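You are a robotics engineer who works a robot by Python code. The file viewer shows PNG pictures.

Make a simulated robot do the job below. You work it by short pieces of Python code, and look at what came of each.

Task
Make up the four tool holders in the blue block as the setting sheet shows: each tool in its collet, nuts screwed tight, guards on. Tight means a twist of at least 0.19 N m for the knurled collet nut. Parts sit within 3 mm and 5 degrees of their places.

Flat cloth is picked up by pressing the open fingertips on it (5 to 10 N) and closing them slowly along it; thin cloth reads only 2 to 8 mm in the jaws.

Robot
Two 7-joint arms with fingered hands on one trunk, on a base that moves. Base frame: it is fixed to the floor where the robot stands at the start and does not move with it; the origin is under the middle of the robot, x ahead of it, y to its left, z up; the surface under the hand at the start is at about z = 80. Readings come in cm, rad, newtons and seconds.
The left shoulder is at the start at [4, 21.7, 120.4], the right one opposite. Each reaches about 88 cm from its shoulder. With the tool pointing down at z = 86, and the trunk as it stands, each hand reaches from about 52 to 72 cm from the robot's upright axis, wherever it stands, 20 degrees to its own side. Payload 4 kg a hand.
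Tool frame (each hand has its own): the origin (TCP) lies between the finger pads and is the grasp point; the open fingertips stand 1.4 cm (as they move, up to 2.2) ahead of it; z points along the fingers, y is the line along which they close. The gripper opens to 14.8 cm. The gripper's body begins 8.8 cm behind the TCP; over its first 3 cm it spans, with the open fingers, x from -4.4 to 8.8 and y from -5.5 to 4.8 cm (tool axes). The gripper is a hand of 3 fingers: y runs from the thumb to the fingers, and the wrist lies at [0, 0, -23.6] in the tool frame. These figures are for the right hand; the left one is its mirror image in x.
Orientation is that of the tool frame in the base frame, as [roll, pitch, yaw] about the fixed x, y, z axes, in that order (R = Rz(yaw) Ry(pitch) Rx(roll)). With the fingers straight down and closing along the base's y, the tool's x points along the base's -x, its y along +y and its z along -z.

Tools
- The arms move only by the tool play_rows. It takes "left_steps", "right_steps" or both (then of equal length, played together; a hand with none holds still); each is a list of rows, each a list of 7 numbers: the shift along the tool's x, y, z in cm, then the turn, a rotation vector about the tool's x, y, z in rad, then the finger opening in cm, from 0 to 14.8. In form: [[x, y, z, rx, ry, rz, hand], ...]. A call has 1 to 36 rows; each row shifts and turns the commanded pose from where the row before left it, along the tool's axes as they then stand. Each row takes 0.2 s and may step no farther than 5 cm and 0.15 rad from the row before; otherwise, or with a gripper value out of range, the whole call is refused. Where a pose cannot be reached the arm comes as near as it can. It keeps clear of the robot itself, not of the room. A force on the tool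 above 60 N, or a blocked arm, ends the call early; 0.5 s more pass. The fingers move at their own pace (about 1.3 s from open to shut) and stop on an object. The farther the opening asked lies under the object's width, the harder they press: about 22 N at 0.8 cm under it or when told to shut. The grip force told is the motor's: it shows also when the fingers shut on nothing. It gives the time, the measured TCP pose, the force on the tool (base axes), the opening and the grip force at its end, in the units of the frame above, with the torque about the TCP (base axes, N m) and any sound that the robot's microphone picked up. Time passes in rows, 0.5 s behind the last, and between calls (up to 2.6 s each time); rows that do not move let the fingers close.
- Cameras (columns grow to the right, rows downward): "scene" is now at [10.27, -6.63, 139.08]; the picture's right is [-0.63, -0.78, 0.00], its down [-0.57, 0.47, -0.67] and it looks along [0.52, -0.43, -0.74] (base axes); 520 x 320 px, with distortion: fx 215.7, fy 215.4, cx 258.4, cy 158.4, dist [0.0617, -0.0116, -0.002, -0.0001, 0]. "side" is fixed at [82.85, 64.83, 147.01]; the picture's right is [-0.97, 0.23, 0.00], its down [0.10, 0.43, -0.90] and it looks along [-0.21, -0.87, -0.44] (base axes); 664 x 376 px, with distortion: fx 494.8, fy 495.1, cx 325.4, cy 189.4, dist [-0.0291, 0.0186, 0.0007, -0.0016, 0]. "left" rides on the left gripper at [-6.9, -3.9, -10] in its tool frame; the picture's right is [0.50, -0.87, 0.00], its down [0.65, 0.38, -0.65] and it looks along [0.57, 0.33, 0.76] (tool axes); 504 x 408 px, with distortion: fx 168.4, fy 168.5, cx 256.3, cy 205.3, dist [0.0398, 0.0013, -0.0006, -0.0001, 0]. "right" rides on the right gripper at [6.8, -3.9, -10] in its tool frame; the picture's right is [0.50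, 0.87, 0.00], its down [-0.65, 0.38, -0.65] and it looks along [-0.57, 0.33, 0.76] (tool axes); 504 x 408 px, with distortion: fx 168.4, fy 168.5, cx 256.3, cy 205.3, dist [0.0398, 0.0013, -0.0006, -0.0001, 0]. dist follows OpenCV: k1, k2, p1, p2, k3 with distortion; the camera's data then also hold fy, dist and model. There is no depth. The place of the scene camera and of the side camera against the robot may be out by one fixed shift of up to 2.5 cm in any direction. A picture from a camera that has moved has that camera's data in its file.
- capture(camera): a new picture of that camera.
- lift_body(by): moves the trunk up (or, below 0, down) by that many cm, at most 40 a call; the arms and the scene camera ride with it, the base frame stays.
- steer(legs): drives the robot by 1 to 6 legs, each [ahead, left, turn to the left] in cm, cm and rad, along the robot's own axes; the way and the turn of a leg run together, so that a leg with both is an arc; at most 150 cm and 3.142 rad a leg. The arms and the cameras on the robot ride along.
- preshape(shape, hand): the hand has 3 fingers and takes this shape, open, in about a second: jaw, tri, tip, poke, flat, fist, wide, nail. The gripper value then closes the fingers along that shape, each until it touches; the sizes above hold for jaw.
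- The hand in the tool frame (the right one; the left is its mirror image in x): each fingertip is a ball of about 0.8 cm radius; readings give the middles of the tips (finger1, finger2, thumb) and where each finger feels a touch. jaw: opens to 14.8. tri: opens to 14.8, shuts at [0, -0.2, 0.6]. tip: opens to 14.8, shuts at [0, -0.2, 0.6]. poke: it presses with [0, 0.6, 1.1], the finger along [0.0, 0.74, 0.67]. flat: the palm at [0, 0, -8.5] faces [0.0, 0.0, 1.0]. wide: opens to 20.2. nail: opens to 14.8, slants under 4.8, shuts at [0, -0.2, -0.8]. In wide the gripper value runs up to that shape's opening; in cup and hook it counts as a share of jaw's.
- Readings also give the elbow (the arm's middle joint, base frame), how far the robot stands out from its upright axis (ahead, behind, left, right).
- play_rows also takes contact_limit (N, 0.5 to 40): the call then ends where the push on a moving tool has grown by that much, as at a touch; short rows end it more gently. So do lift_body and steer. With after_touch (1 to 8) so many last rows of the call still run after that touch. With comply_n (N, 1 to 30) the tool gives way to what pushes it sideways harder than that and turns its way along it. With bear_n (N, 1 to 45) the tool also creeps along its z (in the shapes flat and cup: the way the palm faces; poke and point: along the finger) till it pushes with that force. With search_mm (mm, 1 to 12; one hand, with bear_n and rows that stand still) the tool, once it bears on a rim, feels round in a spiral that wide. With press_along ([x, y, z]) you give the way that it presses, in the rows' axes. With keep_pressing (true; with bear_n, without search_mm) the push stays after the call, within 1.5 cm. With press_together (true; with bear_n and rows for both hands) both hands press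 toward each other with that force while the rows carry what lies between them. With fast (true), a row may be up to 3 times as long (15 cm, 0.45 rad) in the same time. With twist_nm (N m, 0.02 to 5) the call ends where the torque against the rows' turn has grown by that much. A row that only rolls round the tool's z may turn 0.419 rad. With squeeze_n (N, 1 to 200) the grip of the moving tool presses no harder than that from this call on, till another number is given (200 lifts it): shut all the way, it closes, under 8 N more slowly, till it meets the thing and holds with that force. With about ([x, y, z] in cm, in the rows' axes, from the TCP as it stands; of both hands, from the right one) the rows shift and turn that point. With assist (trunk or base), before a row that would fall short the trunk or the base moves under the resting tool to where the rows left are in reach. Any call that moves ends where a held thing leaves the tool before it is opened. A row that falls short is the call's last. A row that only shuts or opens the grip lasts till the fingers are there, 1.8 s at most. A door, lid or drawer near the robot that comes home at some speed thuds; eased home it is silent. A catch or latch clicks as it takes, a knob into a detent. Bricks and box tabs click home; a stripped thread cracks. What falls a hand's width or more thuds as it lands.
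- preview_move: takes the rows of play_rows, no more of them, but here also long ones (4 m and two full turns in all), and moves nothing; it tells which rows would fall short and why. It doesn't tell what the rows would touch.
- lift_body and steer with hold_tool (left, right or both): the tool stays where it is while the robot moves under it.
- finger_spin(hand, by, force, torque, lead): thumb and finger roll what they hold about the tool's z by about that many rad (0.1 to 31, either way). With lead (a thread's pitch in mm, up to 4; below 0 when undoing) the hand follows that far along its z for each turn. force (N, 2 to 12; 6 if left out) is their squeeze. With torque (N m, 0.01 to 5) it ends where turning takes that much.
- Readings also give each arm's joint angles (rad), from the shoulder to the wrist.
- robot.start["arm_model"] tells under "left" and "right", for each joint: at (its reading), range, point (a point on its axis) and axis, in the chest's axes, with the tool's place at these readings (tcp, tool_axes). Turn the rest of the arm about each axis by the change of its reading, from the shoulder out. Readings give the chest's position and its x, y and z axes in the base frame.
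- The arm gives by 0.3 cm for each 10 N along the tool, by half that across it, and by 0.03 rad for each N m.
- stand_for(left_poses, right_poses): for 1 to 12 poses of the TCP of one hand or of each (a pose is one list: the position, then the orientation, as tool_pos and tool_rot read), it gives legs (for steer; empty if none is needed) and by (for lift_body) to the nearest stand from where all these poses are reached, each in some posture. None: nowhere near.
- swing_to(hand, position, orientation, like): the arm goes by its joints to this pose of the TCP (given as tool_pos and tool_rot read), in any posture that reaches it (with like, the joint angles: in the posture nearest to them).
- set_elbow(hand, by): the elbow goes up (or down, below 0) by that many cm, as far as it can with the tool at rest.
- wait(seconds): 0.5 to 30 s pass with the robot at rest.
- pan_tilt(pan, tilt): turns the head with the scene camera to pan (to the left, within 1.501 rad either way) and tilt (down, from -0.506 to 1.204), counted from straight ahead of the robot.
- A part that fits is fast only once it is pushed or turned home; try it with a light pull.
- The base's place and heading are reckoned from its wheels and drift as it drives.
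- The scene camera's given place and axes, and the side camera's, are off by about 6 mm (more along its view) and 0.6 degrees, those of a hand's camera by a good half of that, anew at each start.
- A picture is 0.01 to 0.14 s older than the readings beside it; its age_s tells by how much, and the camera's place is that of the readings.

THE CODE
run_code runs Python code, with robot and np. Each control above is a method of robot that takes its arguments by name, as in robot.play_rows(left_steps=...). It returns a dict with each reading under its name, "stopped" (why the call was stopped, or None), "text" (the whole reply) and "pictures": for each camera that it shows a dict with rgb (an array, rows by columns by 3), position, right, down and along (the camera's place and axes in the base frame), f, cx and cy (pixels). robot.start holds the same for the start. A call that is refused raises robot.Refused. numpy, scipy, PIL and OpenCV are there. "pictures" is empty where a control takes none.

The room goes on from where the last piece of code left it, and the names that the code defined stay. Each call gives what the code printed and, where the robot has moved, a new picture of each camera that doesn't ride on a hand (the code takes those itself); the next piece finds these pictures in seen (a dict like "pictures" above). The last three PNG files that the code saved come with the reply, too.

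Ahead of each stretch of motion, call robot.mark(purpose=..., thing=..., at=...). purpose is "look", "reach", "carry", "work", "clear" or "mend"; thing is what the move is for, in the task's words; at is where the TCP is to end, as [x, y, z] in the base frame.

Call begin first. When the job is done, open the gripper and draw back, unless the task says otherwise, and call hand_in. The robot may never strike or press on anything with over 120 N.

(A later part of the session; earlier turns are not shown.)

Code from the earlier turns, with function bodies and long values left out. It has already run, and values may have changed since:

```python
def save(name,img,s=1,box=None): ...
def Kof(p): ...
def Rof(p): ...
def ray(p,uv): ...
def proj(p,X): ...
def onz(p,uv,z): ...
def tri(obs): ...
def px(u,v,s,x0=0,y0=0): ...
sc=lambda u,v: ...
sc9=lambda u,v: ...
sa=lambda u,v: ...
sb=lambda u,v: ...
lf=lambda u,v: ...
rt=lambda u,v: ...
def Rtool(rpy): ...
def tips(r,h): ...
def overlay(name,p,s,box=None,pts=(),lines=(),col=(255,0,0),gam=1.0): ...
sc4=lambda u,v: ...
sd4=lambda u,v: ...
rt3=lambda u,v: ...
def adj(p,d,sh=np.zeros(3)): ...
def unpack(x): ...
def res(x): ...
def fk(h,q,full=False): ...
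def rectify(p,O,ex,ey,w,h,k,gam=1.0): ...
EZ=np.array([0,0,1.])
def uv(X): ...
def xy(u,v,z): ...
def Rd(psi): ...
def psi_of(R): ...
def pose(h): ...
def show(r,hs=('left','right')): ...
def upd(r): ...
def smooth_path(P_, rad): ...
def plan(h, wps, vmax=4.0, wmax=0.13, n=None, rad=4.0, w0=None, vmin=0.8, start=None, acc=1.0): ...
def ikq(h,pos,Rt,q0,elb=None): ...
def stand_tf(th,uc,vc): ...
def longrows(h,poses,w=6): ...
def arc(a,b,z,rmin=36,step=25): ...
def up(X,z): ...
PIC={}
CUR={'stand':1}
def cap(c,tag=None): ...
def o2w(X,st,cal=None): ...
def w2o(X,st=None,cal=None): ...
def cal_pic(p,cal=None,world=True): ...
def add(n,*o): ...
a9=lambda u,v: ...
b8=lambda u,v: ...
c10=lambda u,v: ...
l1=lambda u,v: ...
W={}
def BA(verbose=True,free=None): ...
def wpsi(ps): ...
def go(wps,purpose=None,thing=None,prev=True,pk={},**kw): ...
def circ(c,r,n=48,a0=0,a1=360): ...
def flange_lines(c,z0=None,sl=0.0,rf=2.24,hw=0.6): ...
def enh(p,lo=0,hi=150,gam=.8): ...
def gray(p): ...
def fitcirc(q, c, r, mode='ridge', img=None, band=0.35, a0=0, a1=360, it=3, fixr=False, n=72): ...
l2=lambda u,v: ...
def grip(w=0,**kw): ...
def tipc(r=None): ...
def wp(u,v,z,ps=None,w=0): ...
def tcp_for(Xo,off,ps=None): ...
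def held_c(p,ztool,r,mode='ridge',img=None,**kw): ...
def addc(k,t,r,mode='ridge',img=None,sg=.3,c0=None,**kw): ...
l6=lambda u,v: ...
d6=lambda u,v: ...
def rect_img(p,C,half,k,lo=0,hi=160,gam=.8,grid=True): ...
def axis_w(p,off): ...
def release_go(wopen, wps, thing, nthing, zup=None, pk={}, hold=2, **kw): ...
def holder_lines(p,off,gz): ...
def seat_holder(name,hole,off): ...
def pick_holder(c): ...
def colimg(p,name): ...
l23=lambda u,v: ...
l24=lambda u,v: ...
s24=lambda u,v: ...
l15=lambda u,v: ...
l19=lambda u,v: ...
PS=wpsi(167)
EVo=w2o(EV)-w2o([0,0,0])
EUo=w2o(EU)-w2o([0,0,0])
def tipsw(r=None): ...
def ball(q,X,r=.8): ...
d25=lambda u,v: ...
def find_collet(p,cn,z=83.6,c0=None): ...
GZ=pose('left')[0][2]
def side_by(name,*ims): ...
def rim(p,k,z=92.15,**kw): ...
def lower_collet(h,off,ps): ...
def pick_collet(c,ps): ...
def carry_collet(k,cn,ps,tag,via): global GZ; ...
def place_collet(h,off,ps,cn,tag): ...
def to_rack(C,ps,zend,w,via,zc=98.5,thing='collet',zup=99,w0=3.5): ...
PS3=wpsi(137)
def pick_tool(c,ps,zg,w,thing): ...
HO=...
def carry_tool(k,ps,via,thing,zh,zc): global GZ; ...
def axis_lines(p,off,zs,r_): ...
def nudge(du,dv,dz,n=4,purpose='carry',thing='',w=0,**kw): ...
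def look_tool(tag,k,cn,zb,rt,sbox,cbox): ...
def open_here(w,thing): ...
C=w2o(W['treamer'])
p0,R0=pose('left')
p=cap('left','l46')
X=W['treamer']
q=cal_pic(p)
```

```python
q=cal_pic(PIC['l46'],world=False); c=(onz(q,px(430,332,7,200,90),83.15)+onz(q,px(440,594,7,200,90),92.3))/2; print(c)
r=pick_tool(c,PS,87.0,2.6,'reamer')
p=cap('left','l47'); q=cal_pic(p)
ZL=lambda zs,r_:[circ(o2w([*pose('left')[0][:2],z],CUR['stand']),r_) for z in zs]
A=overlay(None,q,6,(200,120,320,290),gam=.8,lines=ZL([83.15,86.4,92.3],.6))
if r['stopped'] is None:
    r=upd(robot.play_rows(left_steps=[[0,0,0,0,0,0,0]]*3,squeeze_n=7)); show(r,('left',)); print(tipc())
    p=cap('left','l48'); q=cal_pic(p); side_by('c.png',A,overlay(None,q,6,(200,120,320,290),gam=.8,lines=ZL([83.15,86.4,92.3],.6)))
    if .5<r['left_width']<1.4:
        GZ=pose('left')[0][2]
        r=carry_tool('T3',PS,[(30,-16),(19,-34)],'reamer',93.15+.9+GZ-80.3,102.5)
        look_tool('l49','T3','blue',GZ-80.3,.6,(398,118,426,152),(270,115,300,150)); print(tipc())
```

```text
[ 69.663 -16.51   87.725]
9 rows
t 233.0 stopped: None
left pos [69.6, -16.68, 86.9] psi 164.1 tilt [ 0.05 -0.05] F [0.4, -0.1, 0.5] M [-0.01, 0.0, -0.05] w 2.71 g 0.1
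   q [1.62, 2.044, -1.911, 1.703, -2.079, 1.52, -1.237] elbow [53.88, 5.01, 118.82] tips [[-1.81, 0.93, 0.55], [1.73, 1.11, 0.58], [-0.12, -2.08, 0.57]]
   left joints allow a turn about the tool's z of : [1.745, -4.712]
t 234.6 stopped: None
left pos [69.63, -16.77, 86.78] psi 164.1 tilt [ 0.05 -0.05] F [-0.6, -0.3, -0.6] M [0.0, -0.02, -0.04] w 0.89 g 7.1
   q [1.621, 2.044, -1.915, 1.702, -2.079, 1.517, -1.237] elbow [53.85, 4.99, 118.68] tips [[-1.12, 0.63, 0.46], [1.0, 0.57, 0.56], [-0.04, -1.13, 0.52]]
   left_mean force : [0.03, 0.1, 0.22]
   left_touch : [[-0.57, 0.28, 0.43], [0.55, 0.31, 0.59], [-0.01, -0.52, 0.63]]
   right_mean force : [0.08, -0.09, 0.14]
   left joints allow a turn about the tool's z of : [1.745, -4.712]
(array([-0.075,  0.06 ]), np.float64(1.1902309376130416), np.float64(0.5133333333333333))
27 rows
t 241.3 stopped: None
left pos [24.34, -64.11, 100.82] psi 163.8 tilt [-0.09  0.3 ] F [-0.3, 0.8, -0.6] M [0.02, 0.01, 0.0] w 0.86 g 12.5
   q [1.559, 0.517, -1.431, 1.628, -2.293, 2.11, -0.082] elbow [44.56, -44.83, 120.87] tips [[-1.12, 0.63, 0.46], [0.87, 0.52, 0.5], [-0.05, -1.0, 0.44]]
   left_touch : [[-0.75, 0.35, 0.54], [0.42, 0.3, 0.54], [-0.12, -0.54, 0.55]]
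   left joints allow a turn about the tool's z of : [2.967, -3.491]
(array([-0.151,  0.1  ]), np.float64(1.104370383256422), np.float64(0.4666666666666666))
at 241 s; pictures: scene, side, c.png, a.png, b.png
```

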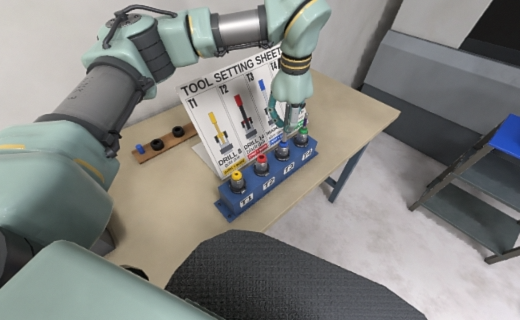

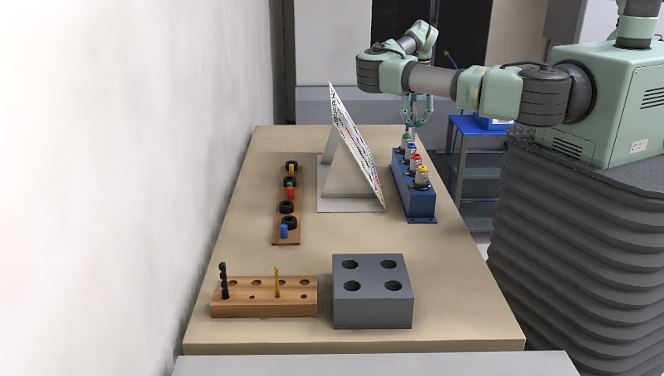

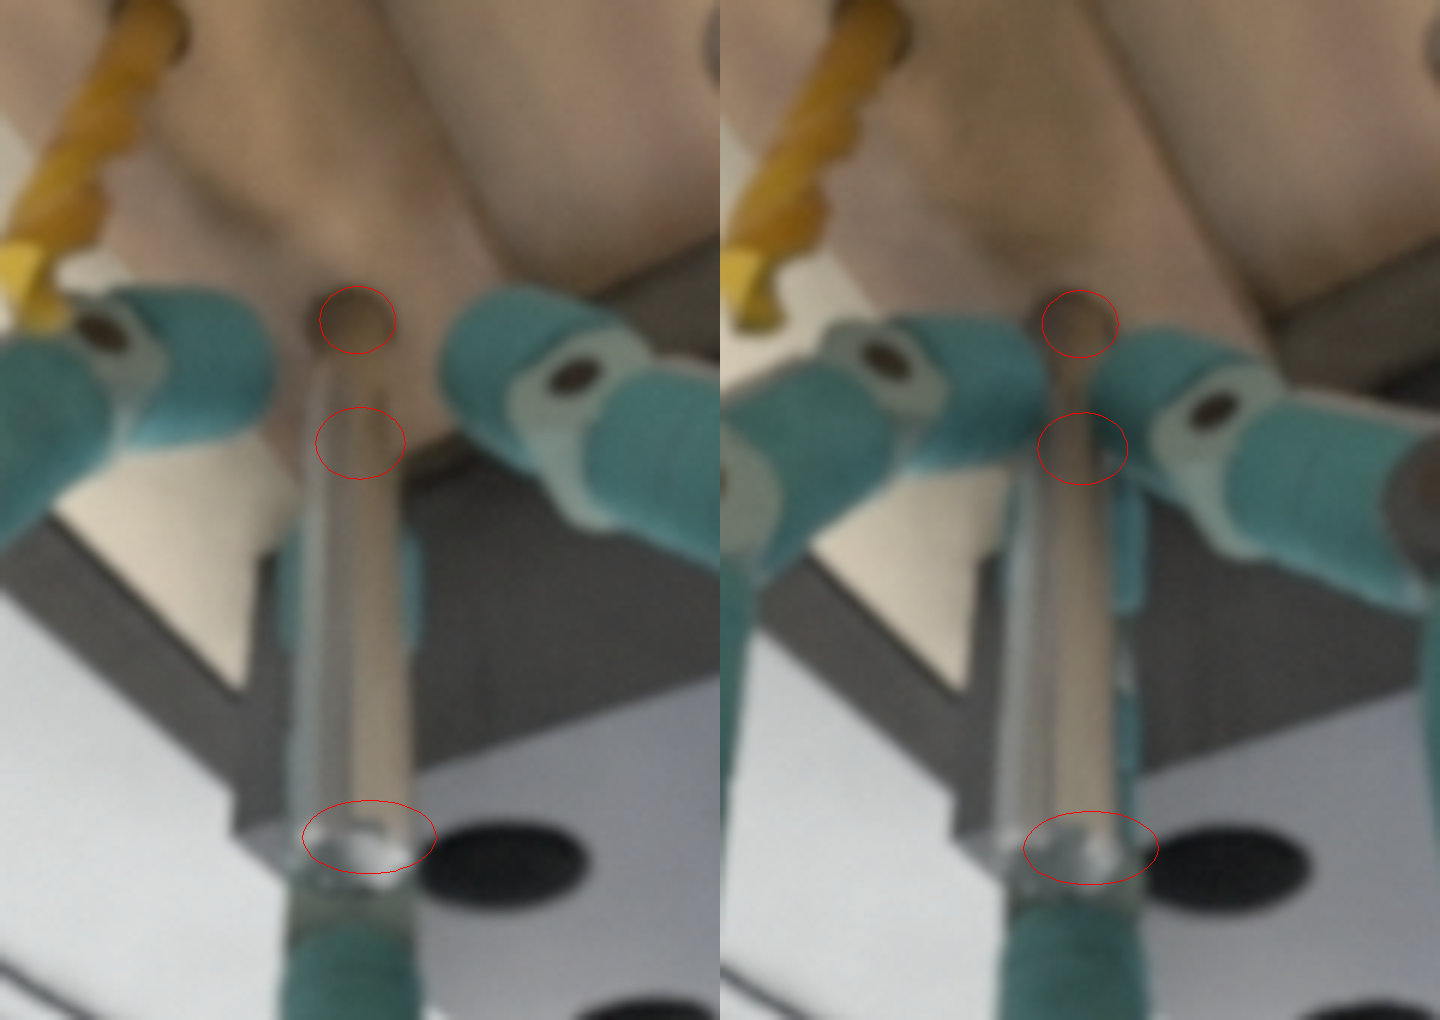

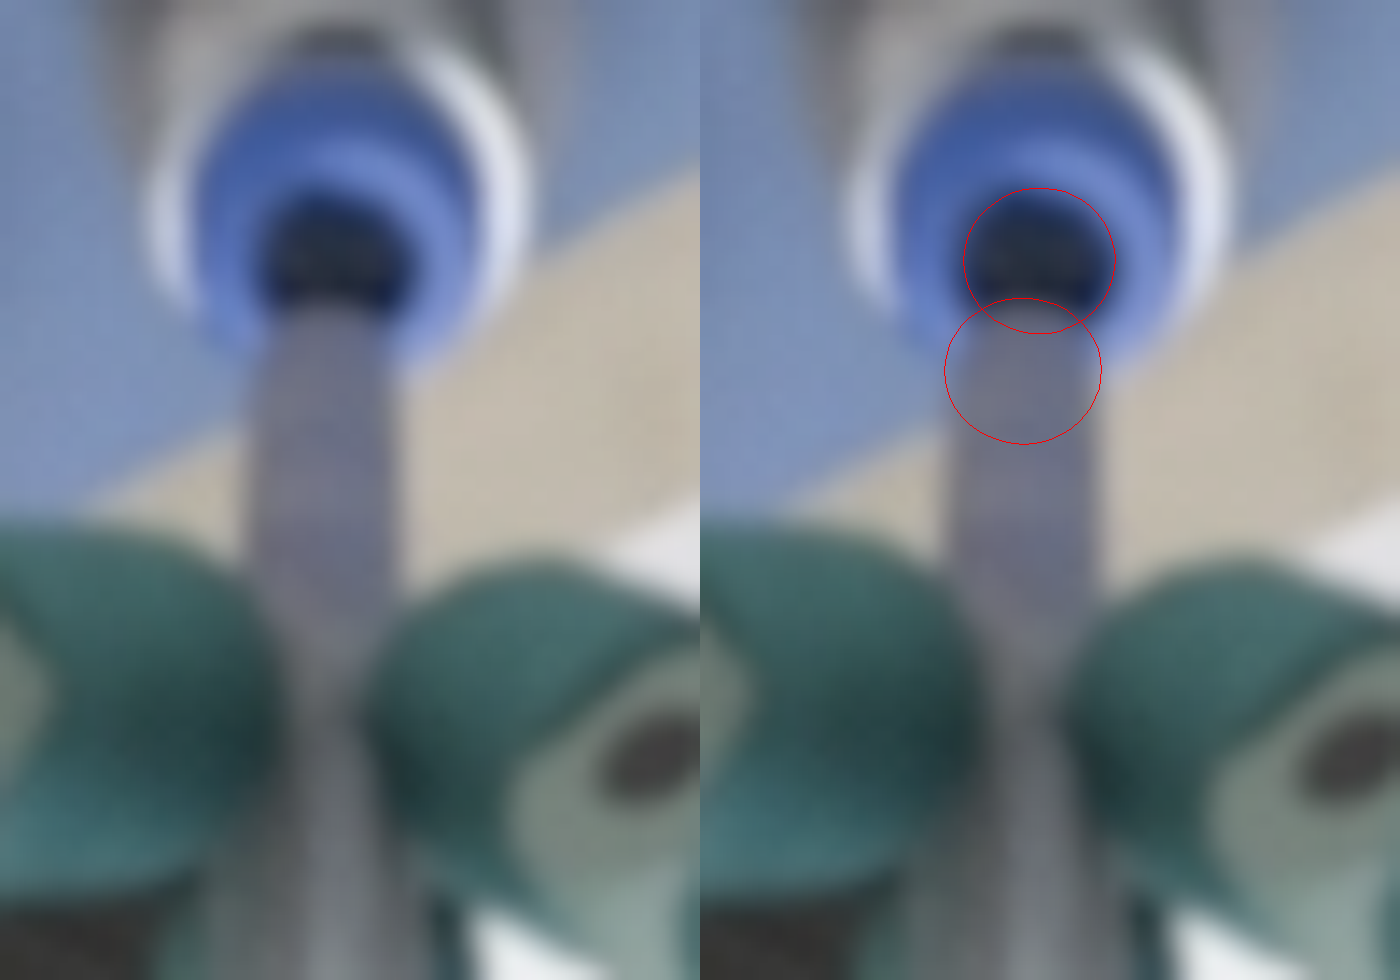

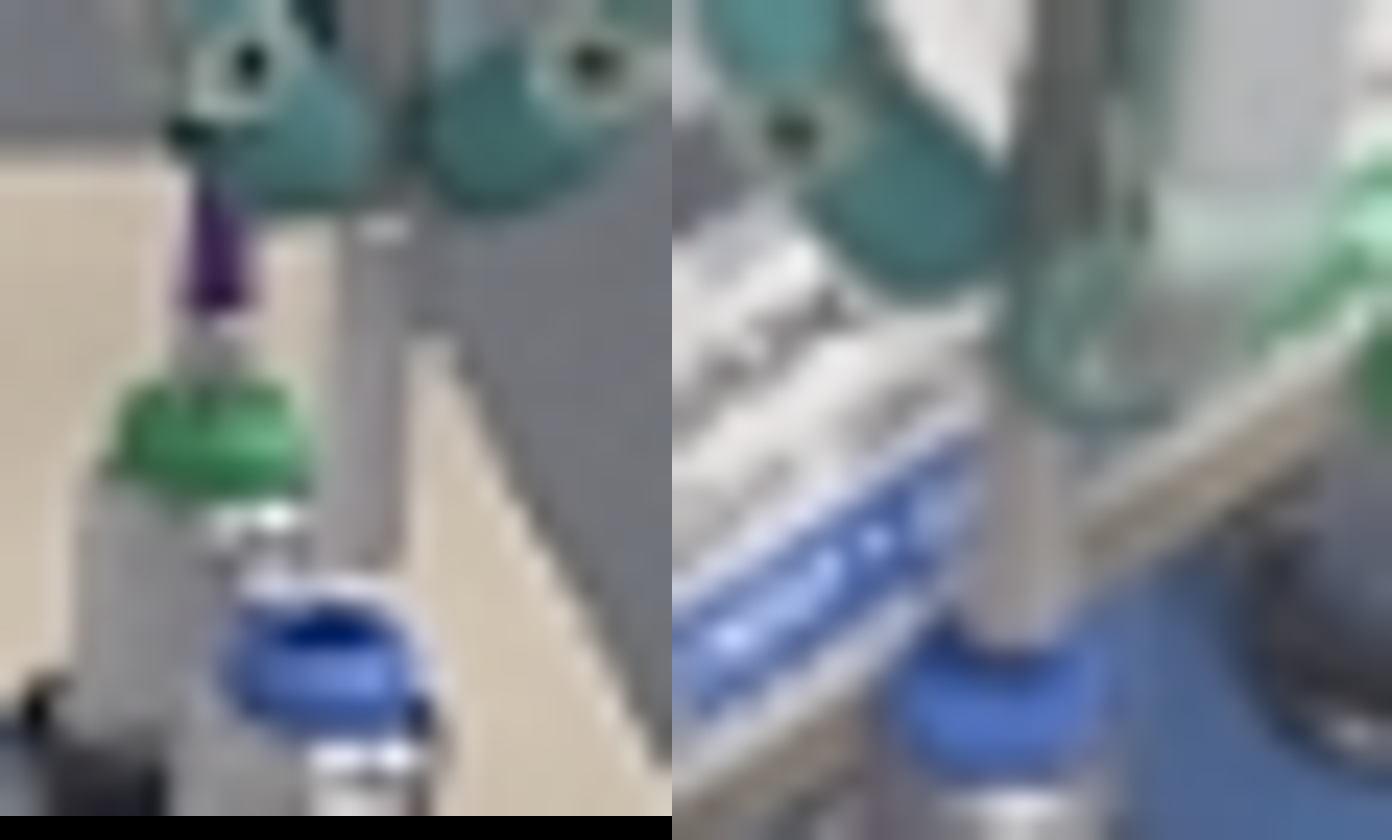

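```python
r=nudge(.25,-.22,-.85,thing='reamer',contact_limit=3)
look_tool('l50','T3','blue',GZ-80.3,.6,(398,122,426,156),(270,120,300,155)); print(pose('left')[0][2]-(GZ-80.3))
```

```text
t 242.8 stopped: None
left pos [24.63, -64.53, 99.94] psi 163.8 tilt [0.05 0.38] F [0.2, 0.8, -0.9] M [0.01, 0.01, 0.03] w 0.91 g 12.0
   q [1.545, 0.517, -1.436, 1.616, -2.299, 2.093, -0.087] elbow [44.59, -45.0, 120.1] tips [[-1.12, 0.63, 0.46], [0.87, 0.52, 0.5], [-0.05, -1.11, 0.47]]
   left_touch : [[-0.72, 0.32, 0.51], [0.41, 0.23, 0.44], [-0.17, -0.63, 0.53]]
   left joints allow a turn about the tool's z of : [2.967, -3.491]
93.46
at 243 s; pictures: scene, side, a.png, b.png
```

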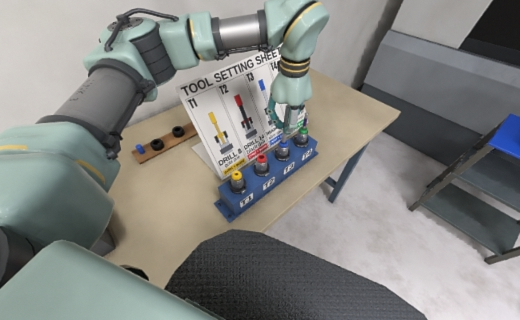

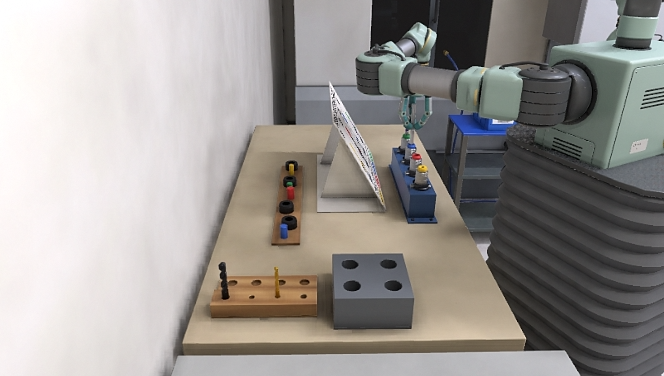

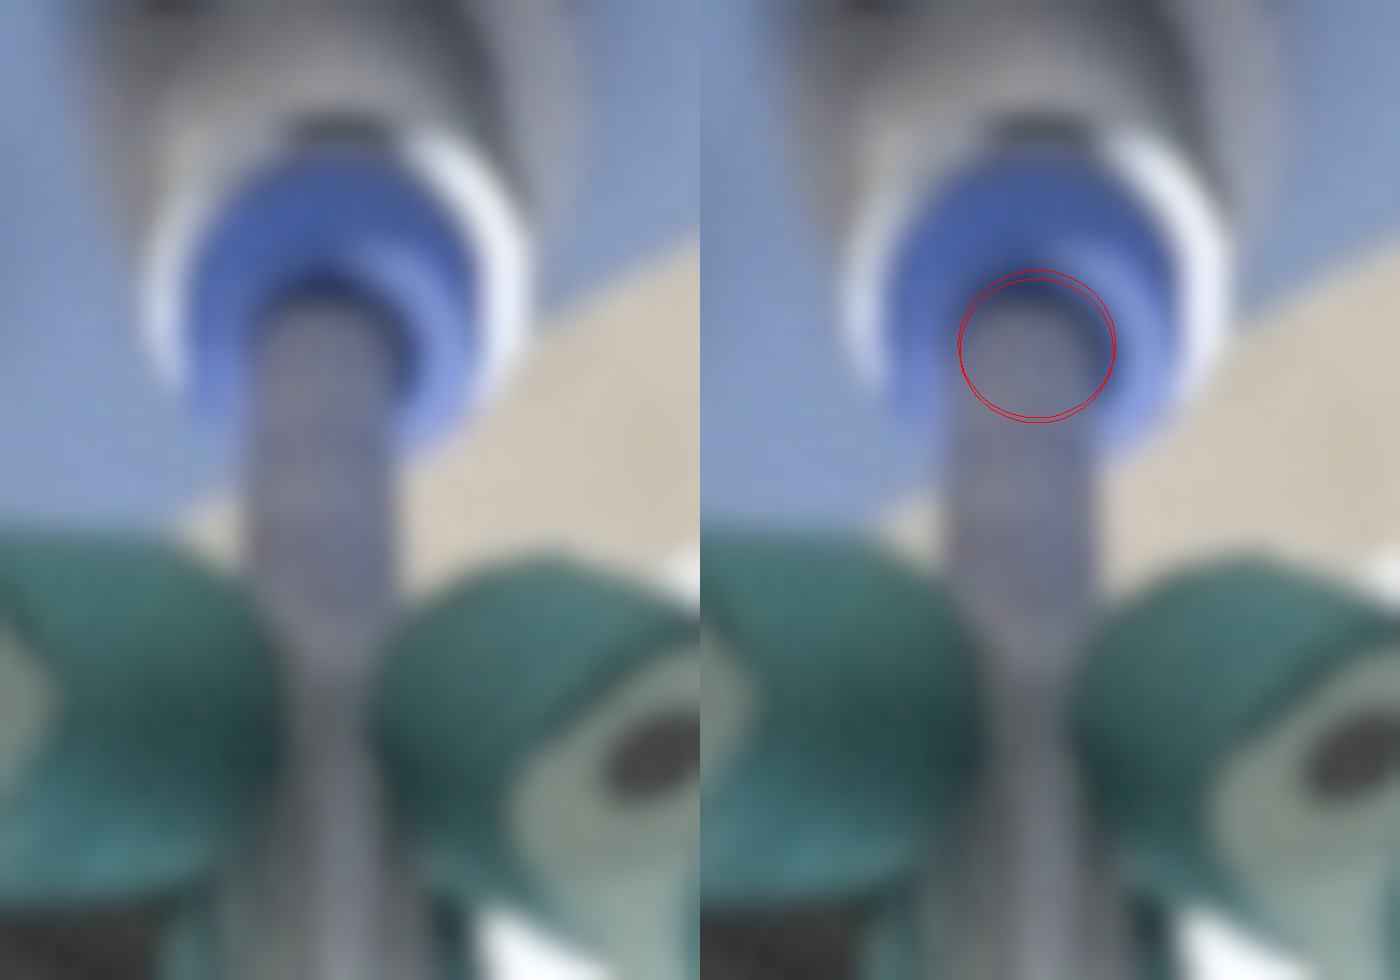

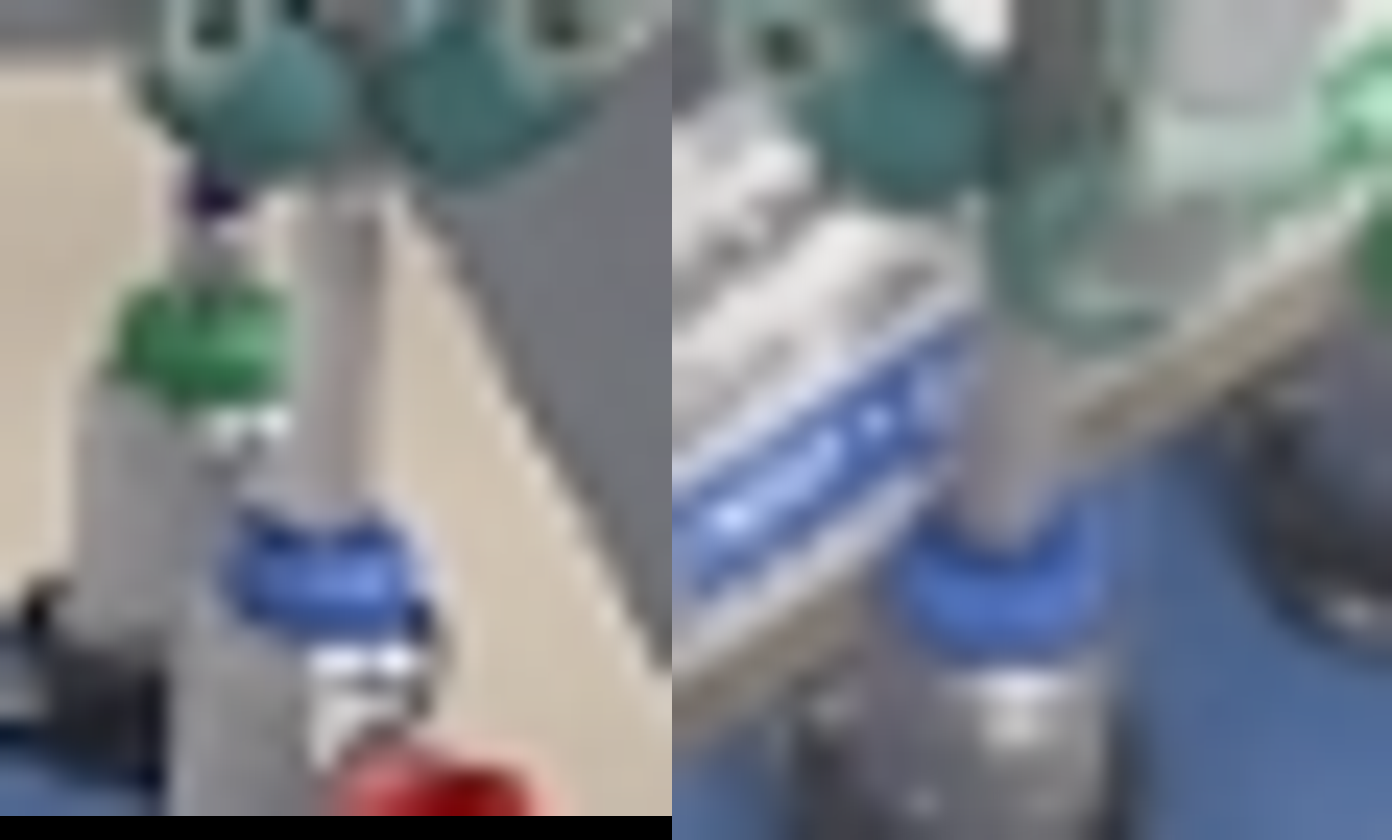

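```python
def insert(du,dv,thing,depth=None,limit=4):
    p0,R0=pose('left'); dz=(p0[2]-(GZ-80.3))-89.35 if depth is None else depth
    a=R0.T@(du*EUo+dv*EVo-0.05*EZ); n=int(np.ceil(dz/.27)); b=R0.T@(-EZ*(dz-.05)/n)
    robot.mark(purpose='carry',thing=thing,at=[float(round(x,2)) for x in p0+du*EUo+dv*EVo-(dz-.45)*EZ])
    r=upd(robot.play_rows(left_steps=[[*map(float,a),0,0,0,0]]+[[*map(float,b),0,0,0,0]]*n,contact_limit=limit)); show(r,('left',)); print('end of tool at',pose('left')[0][2]-(GZ-80.3)); return r
r=insert(-.05,-.07,'reamer')
look_tool('l51','T3','blue',GZ-80.3,.6,(398,122,426,156),(270,120,300,155))
```

```text
t 246.8 stopped: stopped in row 17 (left hand): the force on the tool changed by as much as was asked; the commanded pose now lies on the row's line, as far along as the tool got
left pos [24.37, -64.64, 96.42] psi 163.7 tilt [-0.    0.39] F [0.4, 0.0, 0.6] M [0.01, 0.01, 0.0] w 0.95 g 12.2
   q [1.478, 0.515, -1.447, 1.616, -2.323, 2.032, -0.056] elbow [44.34, -44.79, 118.11] tips [[-1.12, 0.63, 0.46], [0.87, 0.52, 0.5], [-0.05, -1.11, 0.47]]
   left_touch : [[-0.62, 0.31, 0.45], [0.52, 0.19, 0.48], [-0.11, -0.56, 0.44]]
   left joints allow a turn about the tool's z of : [3.142, -3.316]
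   stopped in row 17 (left hand) : the force on the tool changed by as much as was asked; the commanded pose now lies on the row's line, as far along as the tool got
end of tool at 89.94
at 247 s; pictures: scene, side, a.png, b.png
```

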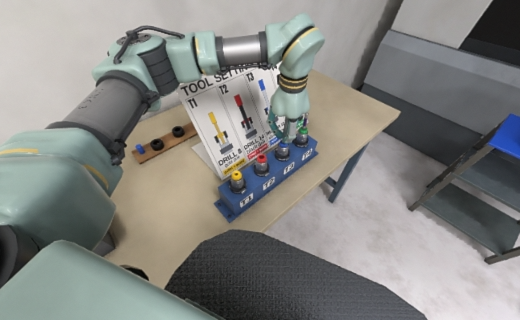

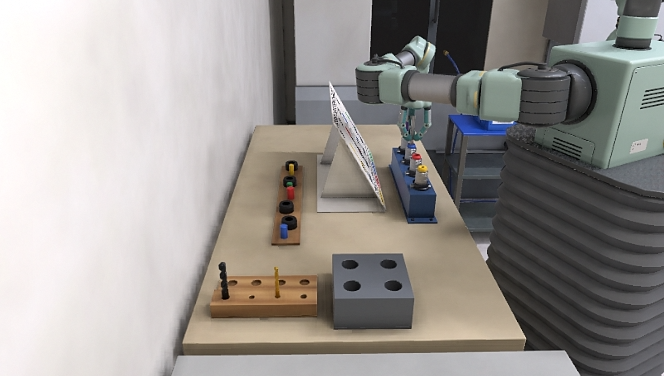

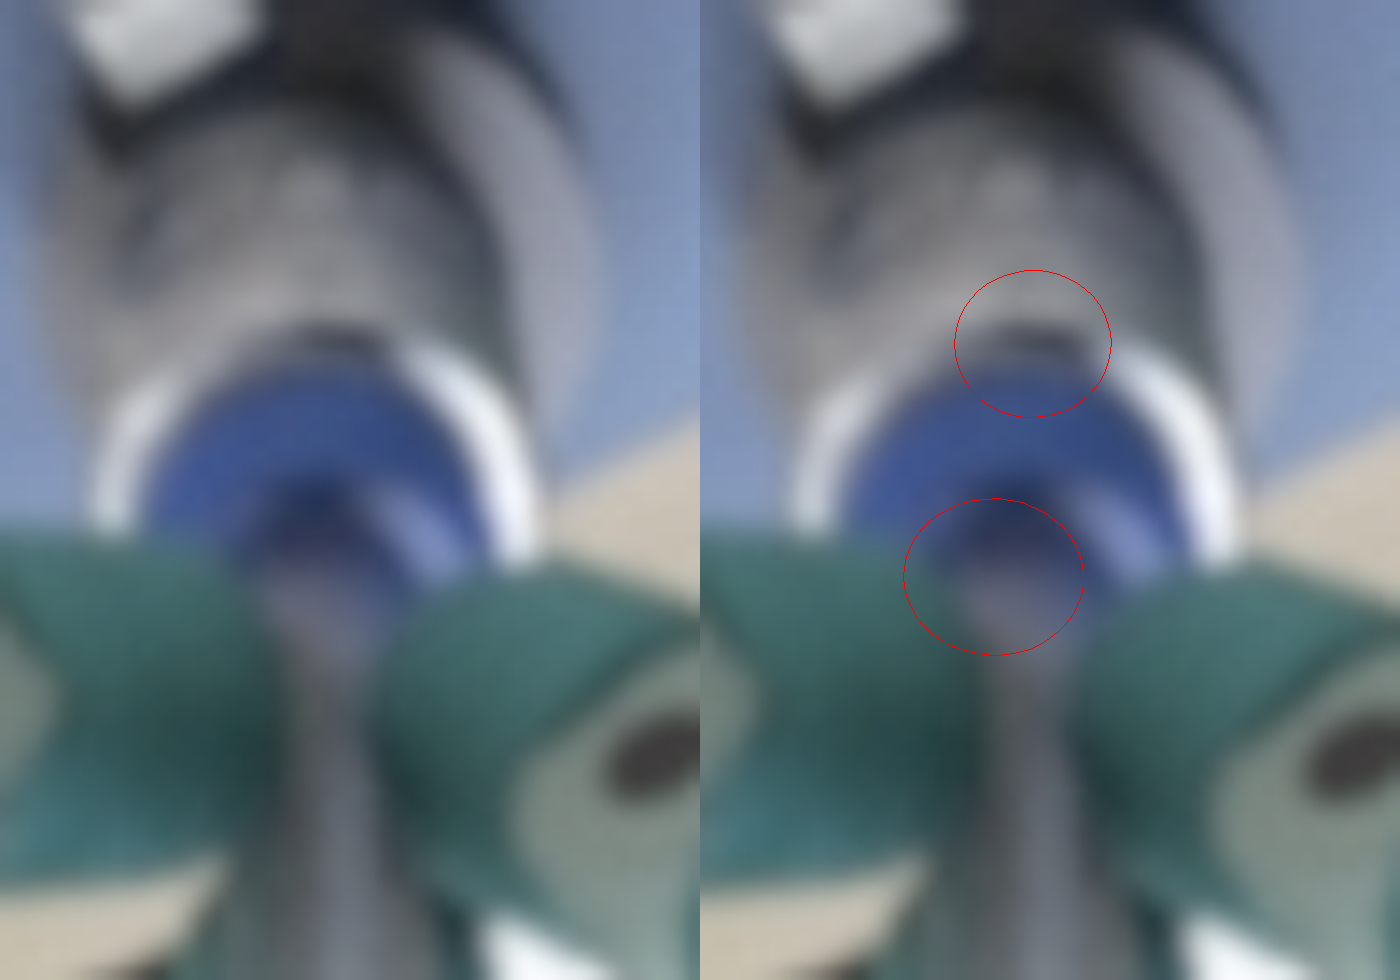

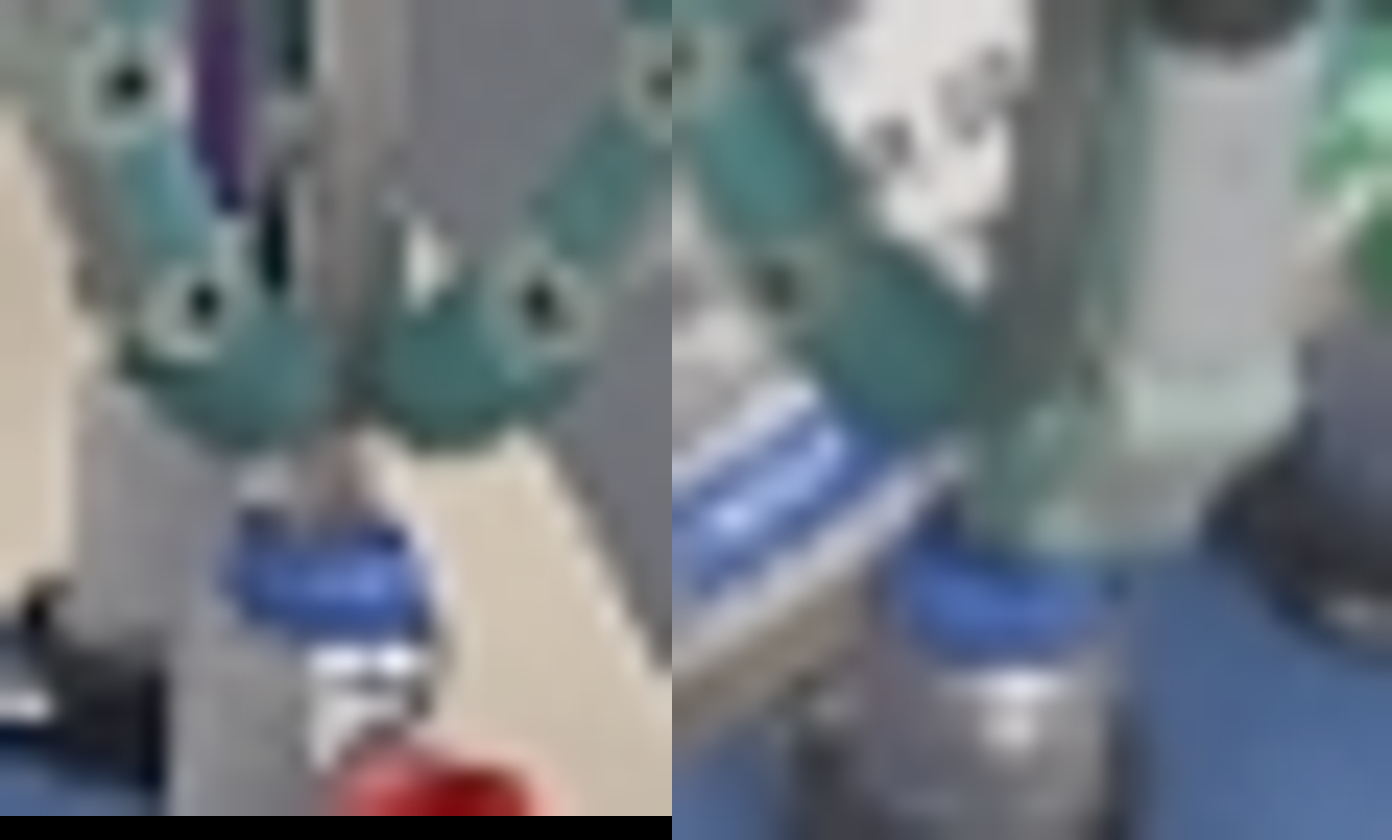

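```python
open_here(2.8,'reamer')
p=cap('left','l52')
C=w2o(W['tblack']); p0,R0=pose('left')
r=go([(p0[0],p0[1],107,PS,2.8),wp(18,-36,103,PS-8,2.8),wp(34,-14,100,PS-18,2.8),(C[0],C[1],98.5,PS3,2.8),(C[0],C[1],94,PS3,2.8)],'reach','black drill',pk=dict(vmax=4.3,rad=[2.5,8,8,3]))
p=cap('left','l53'); d=cap('side','d53'); s=cap('scene','s53')
X=W['tblack']; q=cal_pic(p)
side_by('a.png',overlay(None,q,7,(200,90,320,240),gam=.7,lines=[circ(X,.7),circ([X[0],X[1],83.15],.8)]),overlay(None,cal_pic(s),8,(220,110,320,200),gam=.8))
```

```text
open [24.48, -64.62, 96.39] 2.88 [0.1, 0.8, 0.3]
25 rows
t 254.2 stopped: None
left pos [84.8, -20.67, 94.09] psi 134.0 tilt [ 0.01 -0.31] F [0.0, -0.1, -0.9] M [0.02, -0.01, 0.0] w 2.92 g 0.1
   q [1.264, 1.635, -1.454, 0.789, -1.953, 1.742, -2.382] elbow [59.42, -8.73, 120.82] tips [[-1.79, 0.96, 0.48], [1.85, 1.13, 0.63], [0.01, -2.18, 0.64]]
   left joints allow a turn about the tool's z of : [0.524, -5.411]
at 254 s; pictures: scene, side, a.png
```

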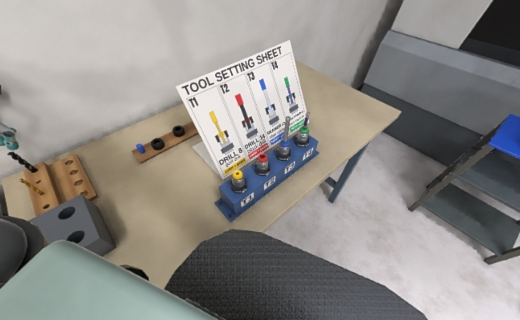

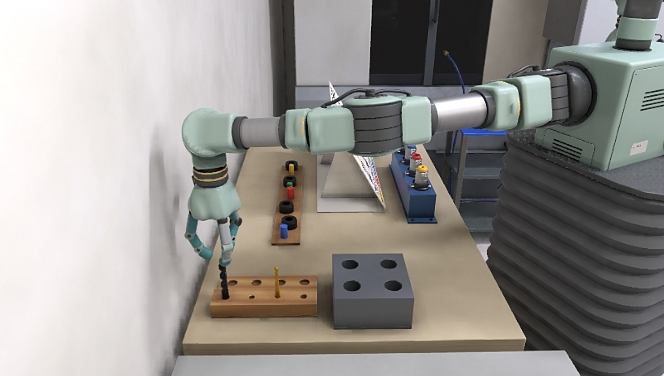

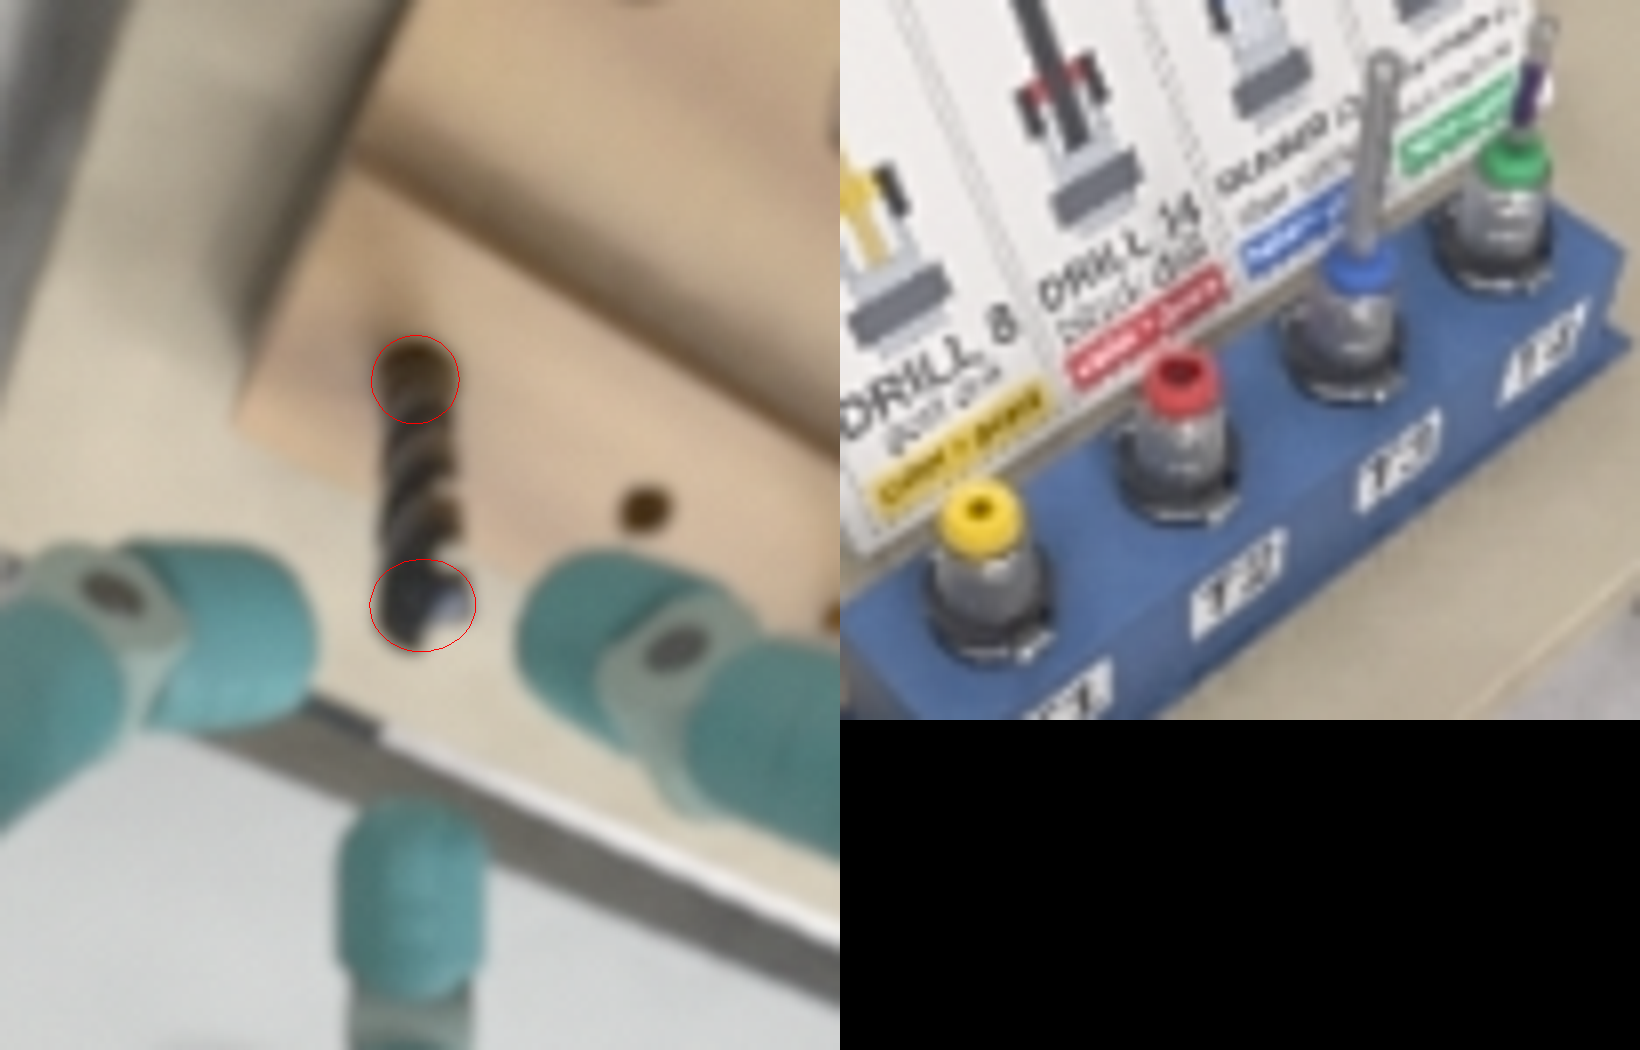

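```python
q=cal_pic(PIC['l53'],world=False); c=(onz(q,px(415,380,7,200,90),83.15)+onz(q,px(422,606,7,200,90),91.0))/2; print(c)
r=pick_tool(c,PS3,86.4,2.7,'black drill')
p=cap('left','l54'); q=cal_pic(p)
A=overlay(None,q,6,(200,120,320,290),gam=.7,lines=ZL([83.15,85.8,91],.7))
if r['stopped'] is None:
    r=upd(robot.play_rows(left_steps=[[0,0,0,0,0,0,0]]*3,squeeze_n=7)); show(r,('left',)); print(tipc())
    p=cap('left','l55'); q=cal_pic(p); side_by('c.png',A,overlay(None,q,6,(200,120,320,290),gam=.7,lines=ZL([83.15,85.8,91],.7)))
    if 1.15<tipc()[1]<1.5:
        GZ=pose('left')[0][2]
        r=carry_tool('T2',PS,[(34,-15),(20,-33)],'black drill',93.15+.8+GZ-80.3,101.8)
        look_tool('l56','T2','red',GZ-80.3,.7,(402,128,430,162),(248,128,278,163)); print(tipc())
```

```text
[ 84.739 -20.758  87.075]
9 rows
t 257.8 stopped: None
left pos [84.66, -20.98, 86.34] psi 134.0 tilt [ 0.01 -0.31] F [0.1, 0.4, 0.4] M [-0.01, 0.02, -0.01] w 2.71 g 0.1
   q [1.087, 1.55, -1.656, 0.705, -1.527, 1.426, -2.33] elbow [59.64, -11.31, 118.7] tips [[-1.76, 1.15, 0.57], [1.79, 0.98, 0.66], [0.01, -2.18, 0.64]]
   left joints allow a turn about the tool's z of : [0.698, -5.236]
t 259.4 stopped: None
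left pos [84.65, -20.96, 86.31] psi 134.0 tilt [-0.03 -0.27] F [0.0, 1.1, 0.3] M [0.04, 0.0, -0.01] w 1.03 g 5.4
   q [1.086, 1.55, -1.656, 0.707, -1.527, 1.424, -2.328] elbow [59.64, -11.31, 118.7] tips [[-1.17, 0.67, 0.5], [1.09, 0.64, 0.61], [0.02, -1.19, 0.48]]
   left_mean force : [0.05, 0.15, 0.09]
   left_touch : [[-0.66, 0.49, 0.48], [0.58, 0.44, 0.65], [0.02, -0.58, 0.43]]
   right_mean force : [0.11, 0.09, -0.27]
   left joints allow a turn about the tool's z of : [0.698, -5.236]
(array([-0.048,  0.077]), np.float64(1.2691845321440811), np.float64(0.5299999999999999))
28 rows
t 266.2 stopped: None
left pos [26.6, -55.86, 99.46] psi 163.6 tilt [-0.13  0.37] F [-0.5, -0.9, -1.3] M [0.02, 0.01, -0.01] w 0.99 g 12.7
   q [1.501, 0.705, -1.393, 1.99, -2.288, 2.117, 0.082] elbow [49.6, -40.22, 119.61] tips [[-1.08, 0.65, 0.53], [1.09, 0.64, 0.61], [0.03, -1.01, 0.48]]
   left_touch : [[-0.64, 0.5, 0.5], [0.61, 0.41, 0.53], [-0.08, -0.67, 0.49]]
   left joints allow a turn about the tool's z of : [3.316, -3.316]
(array([0.003, 0.173]), np.float64(1.183255074668224), np.float64(0.54))
at 266 s; pictures: scene, side, c.png, a.png, b.png
```

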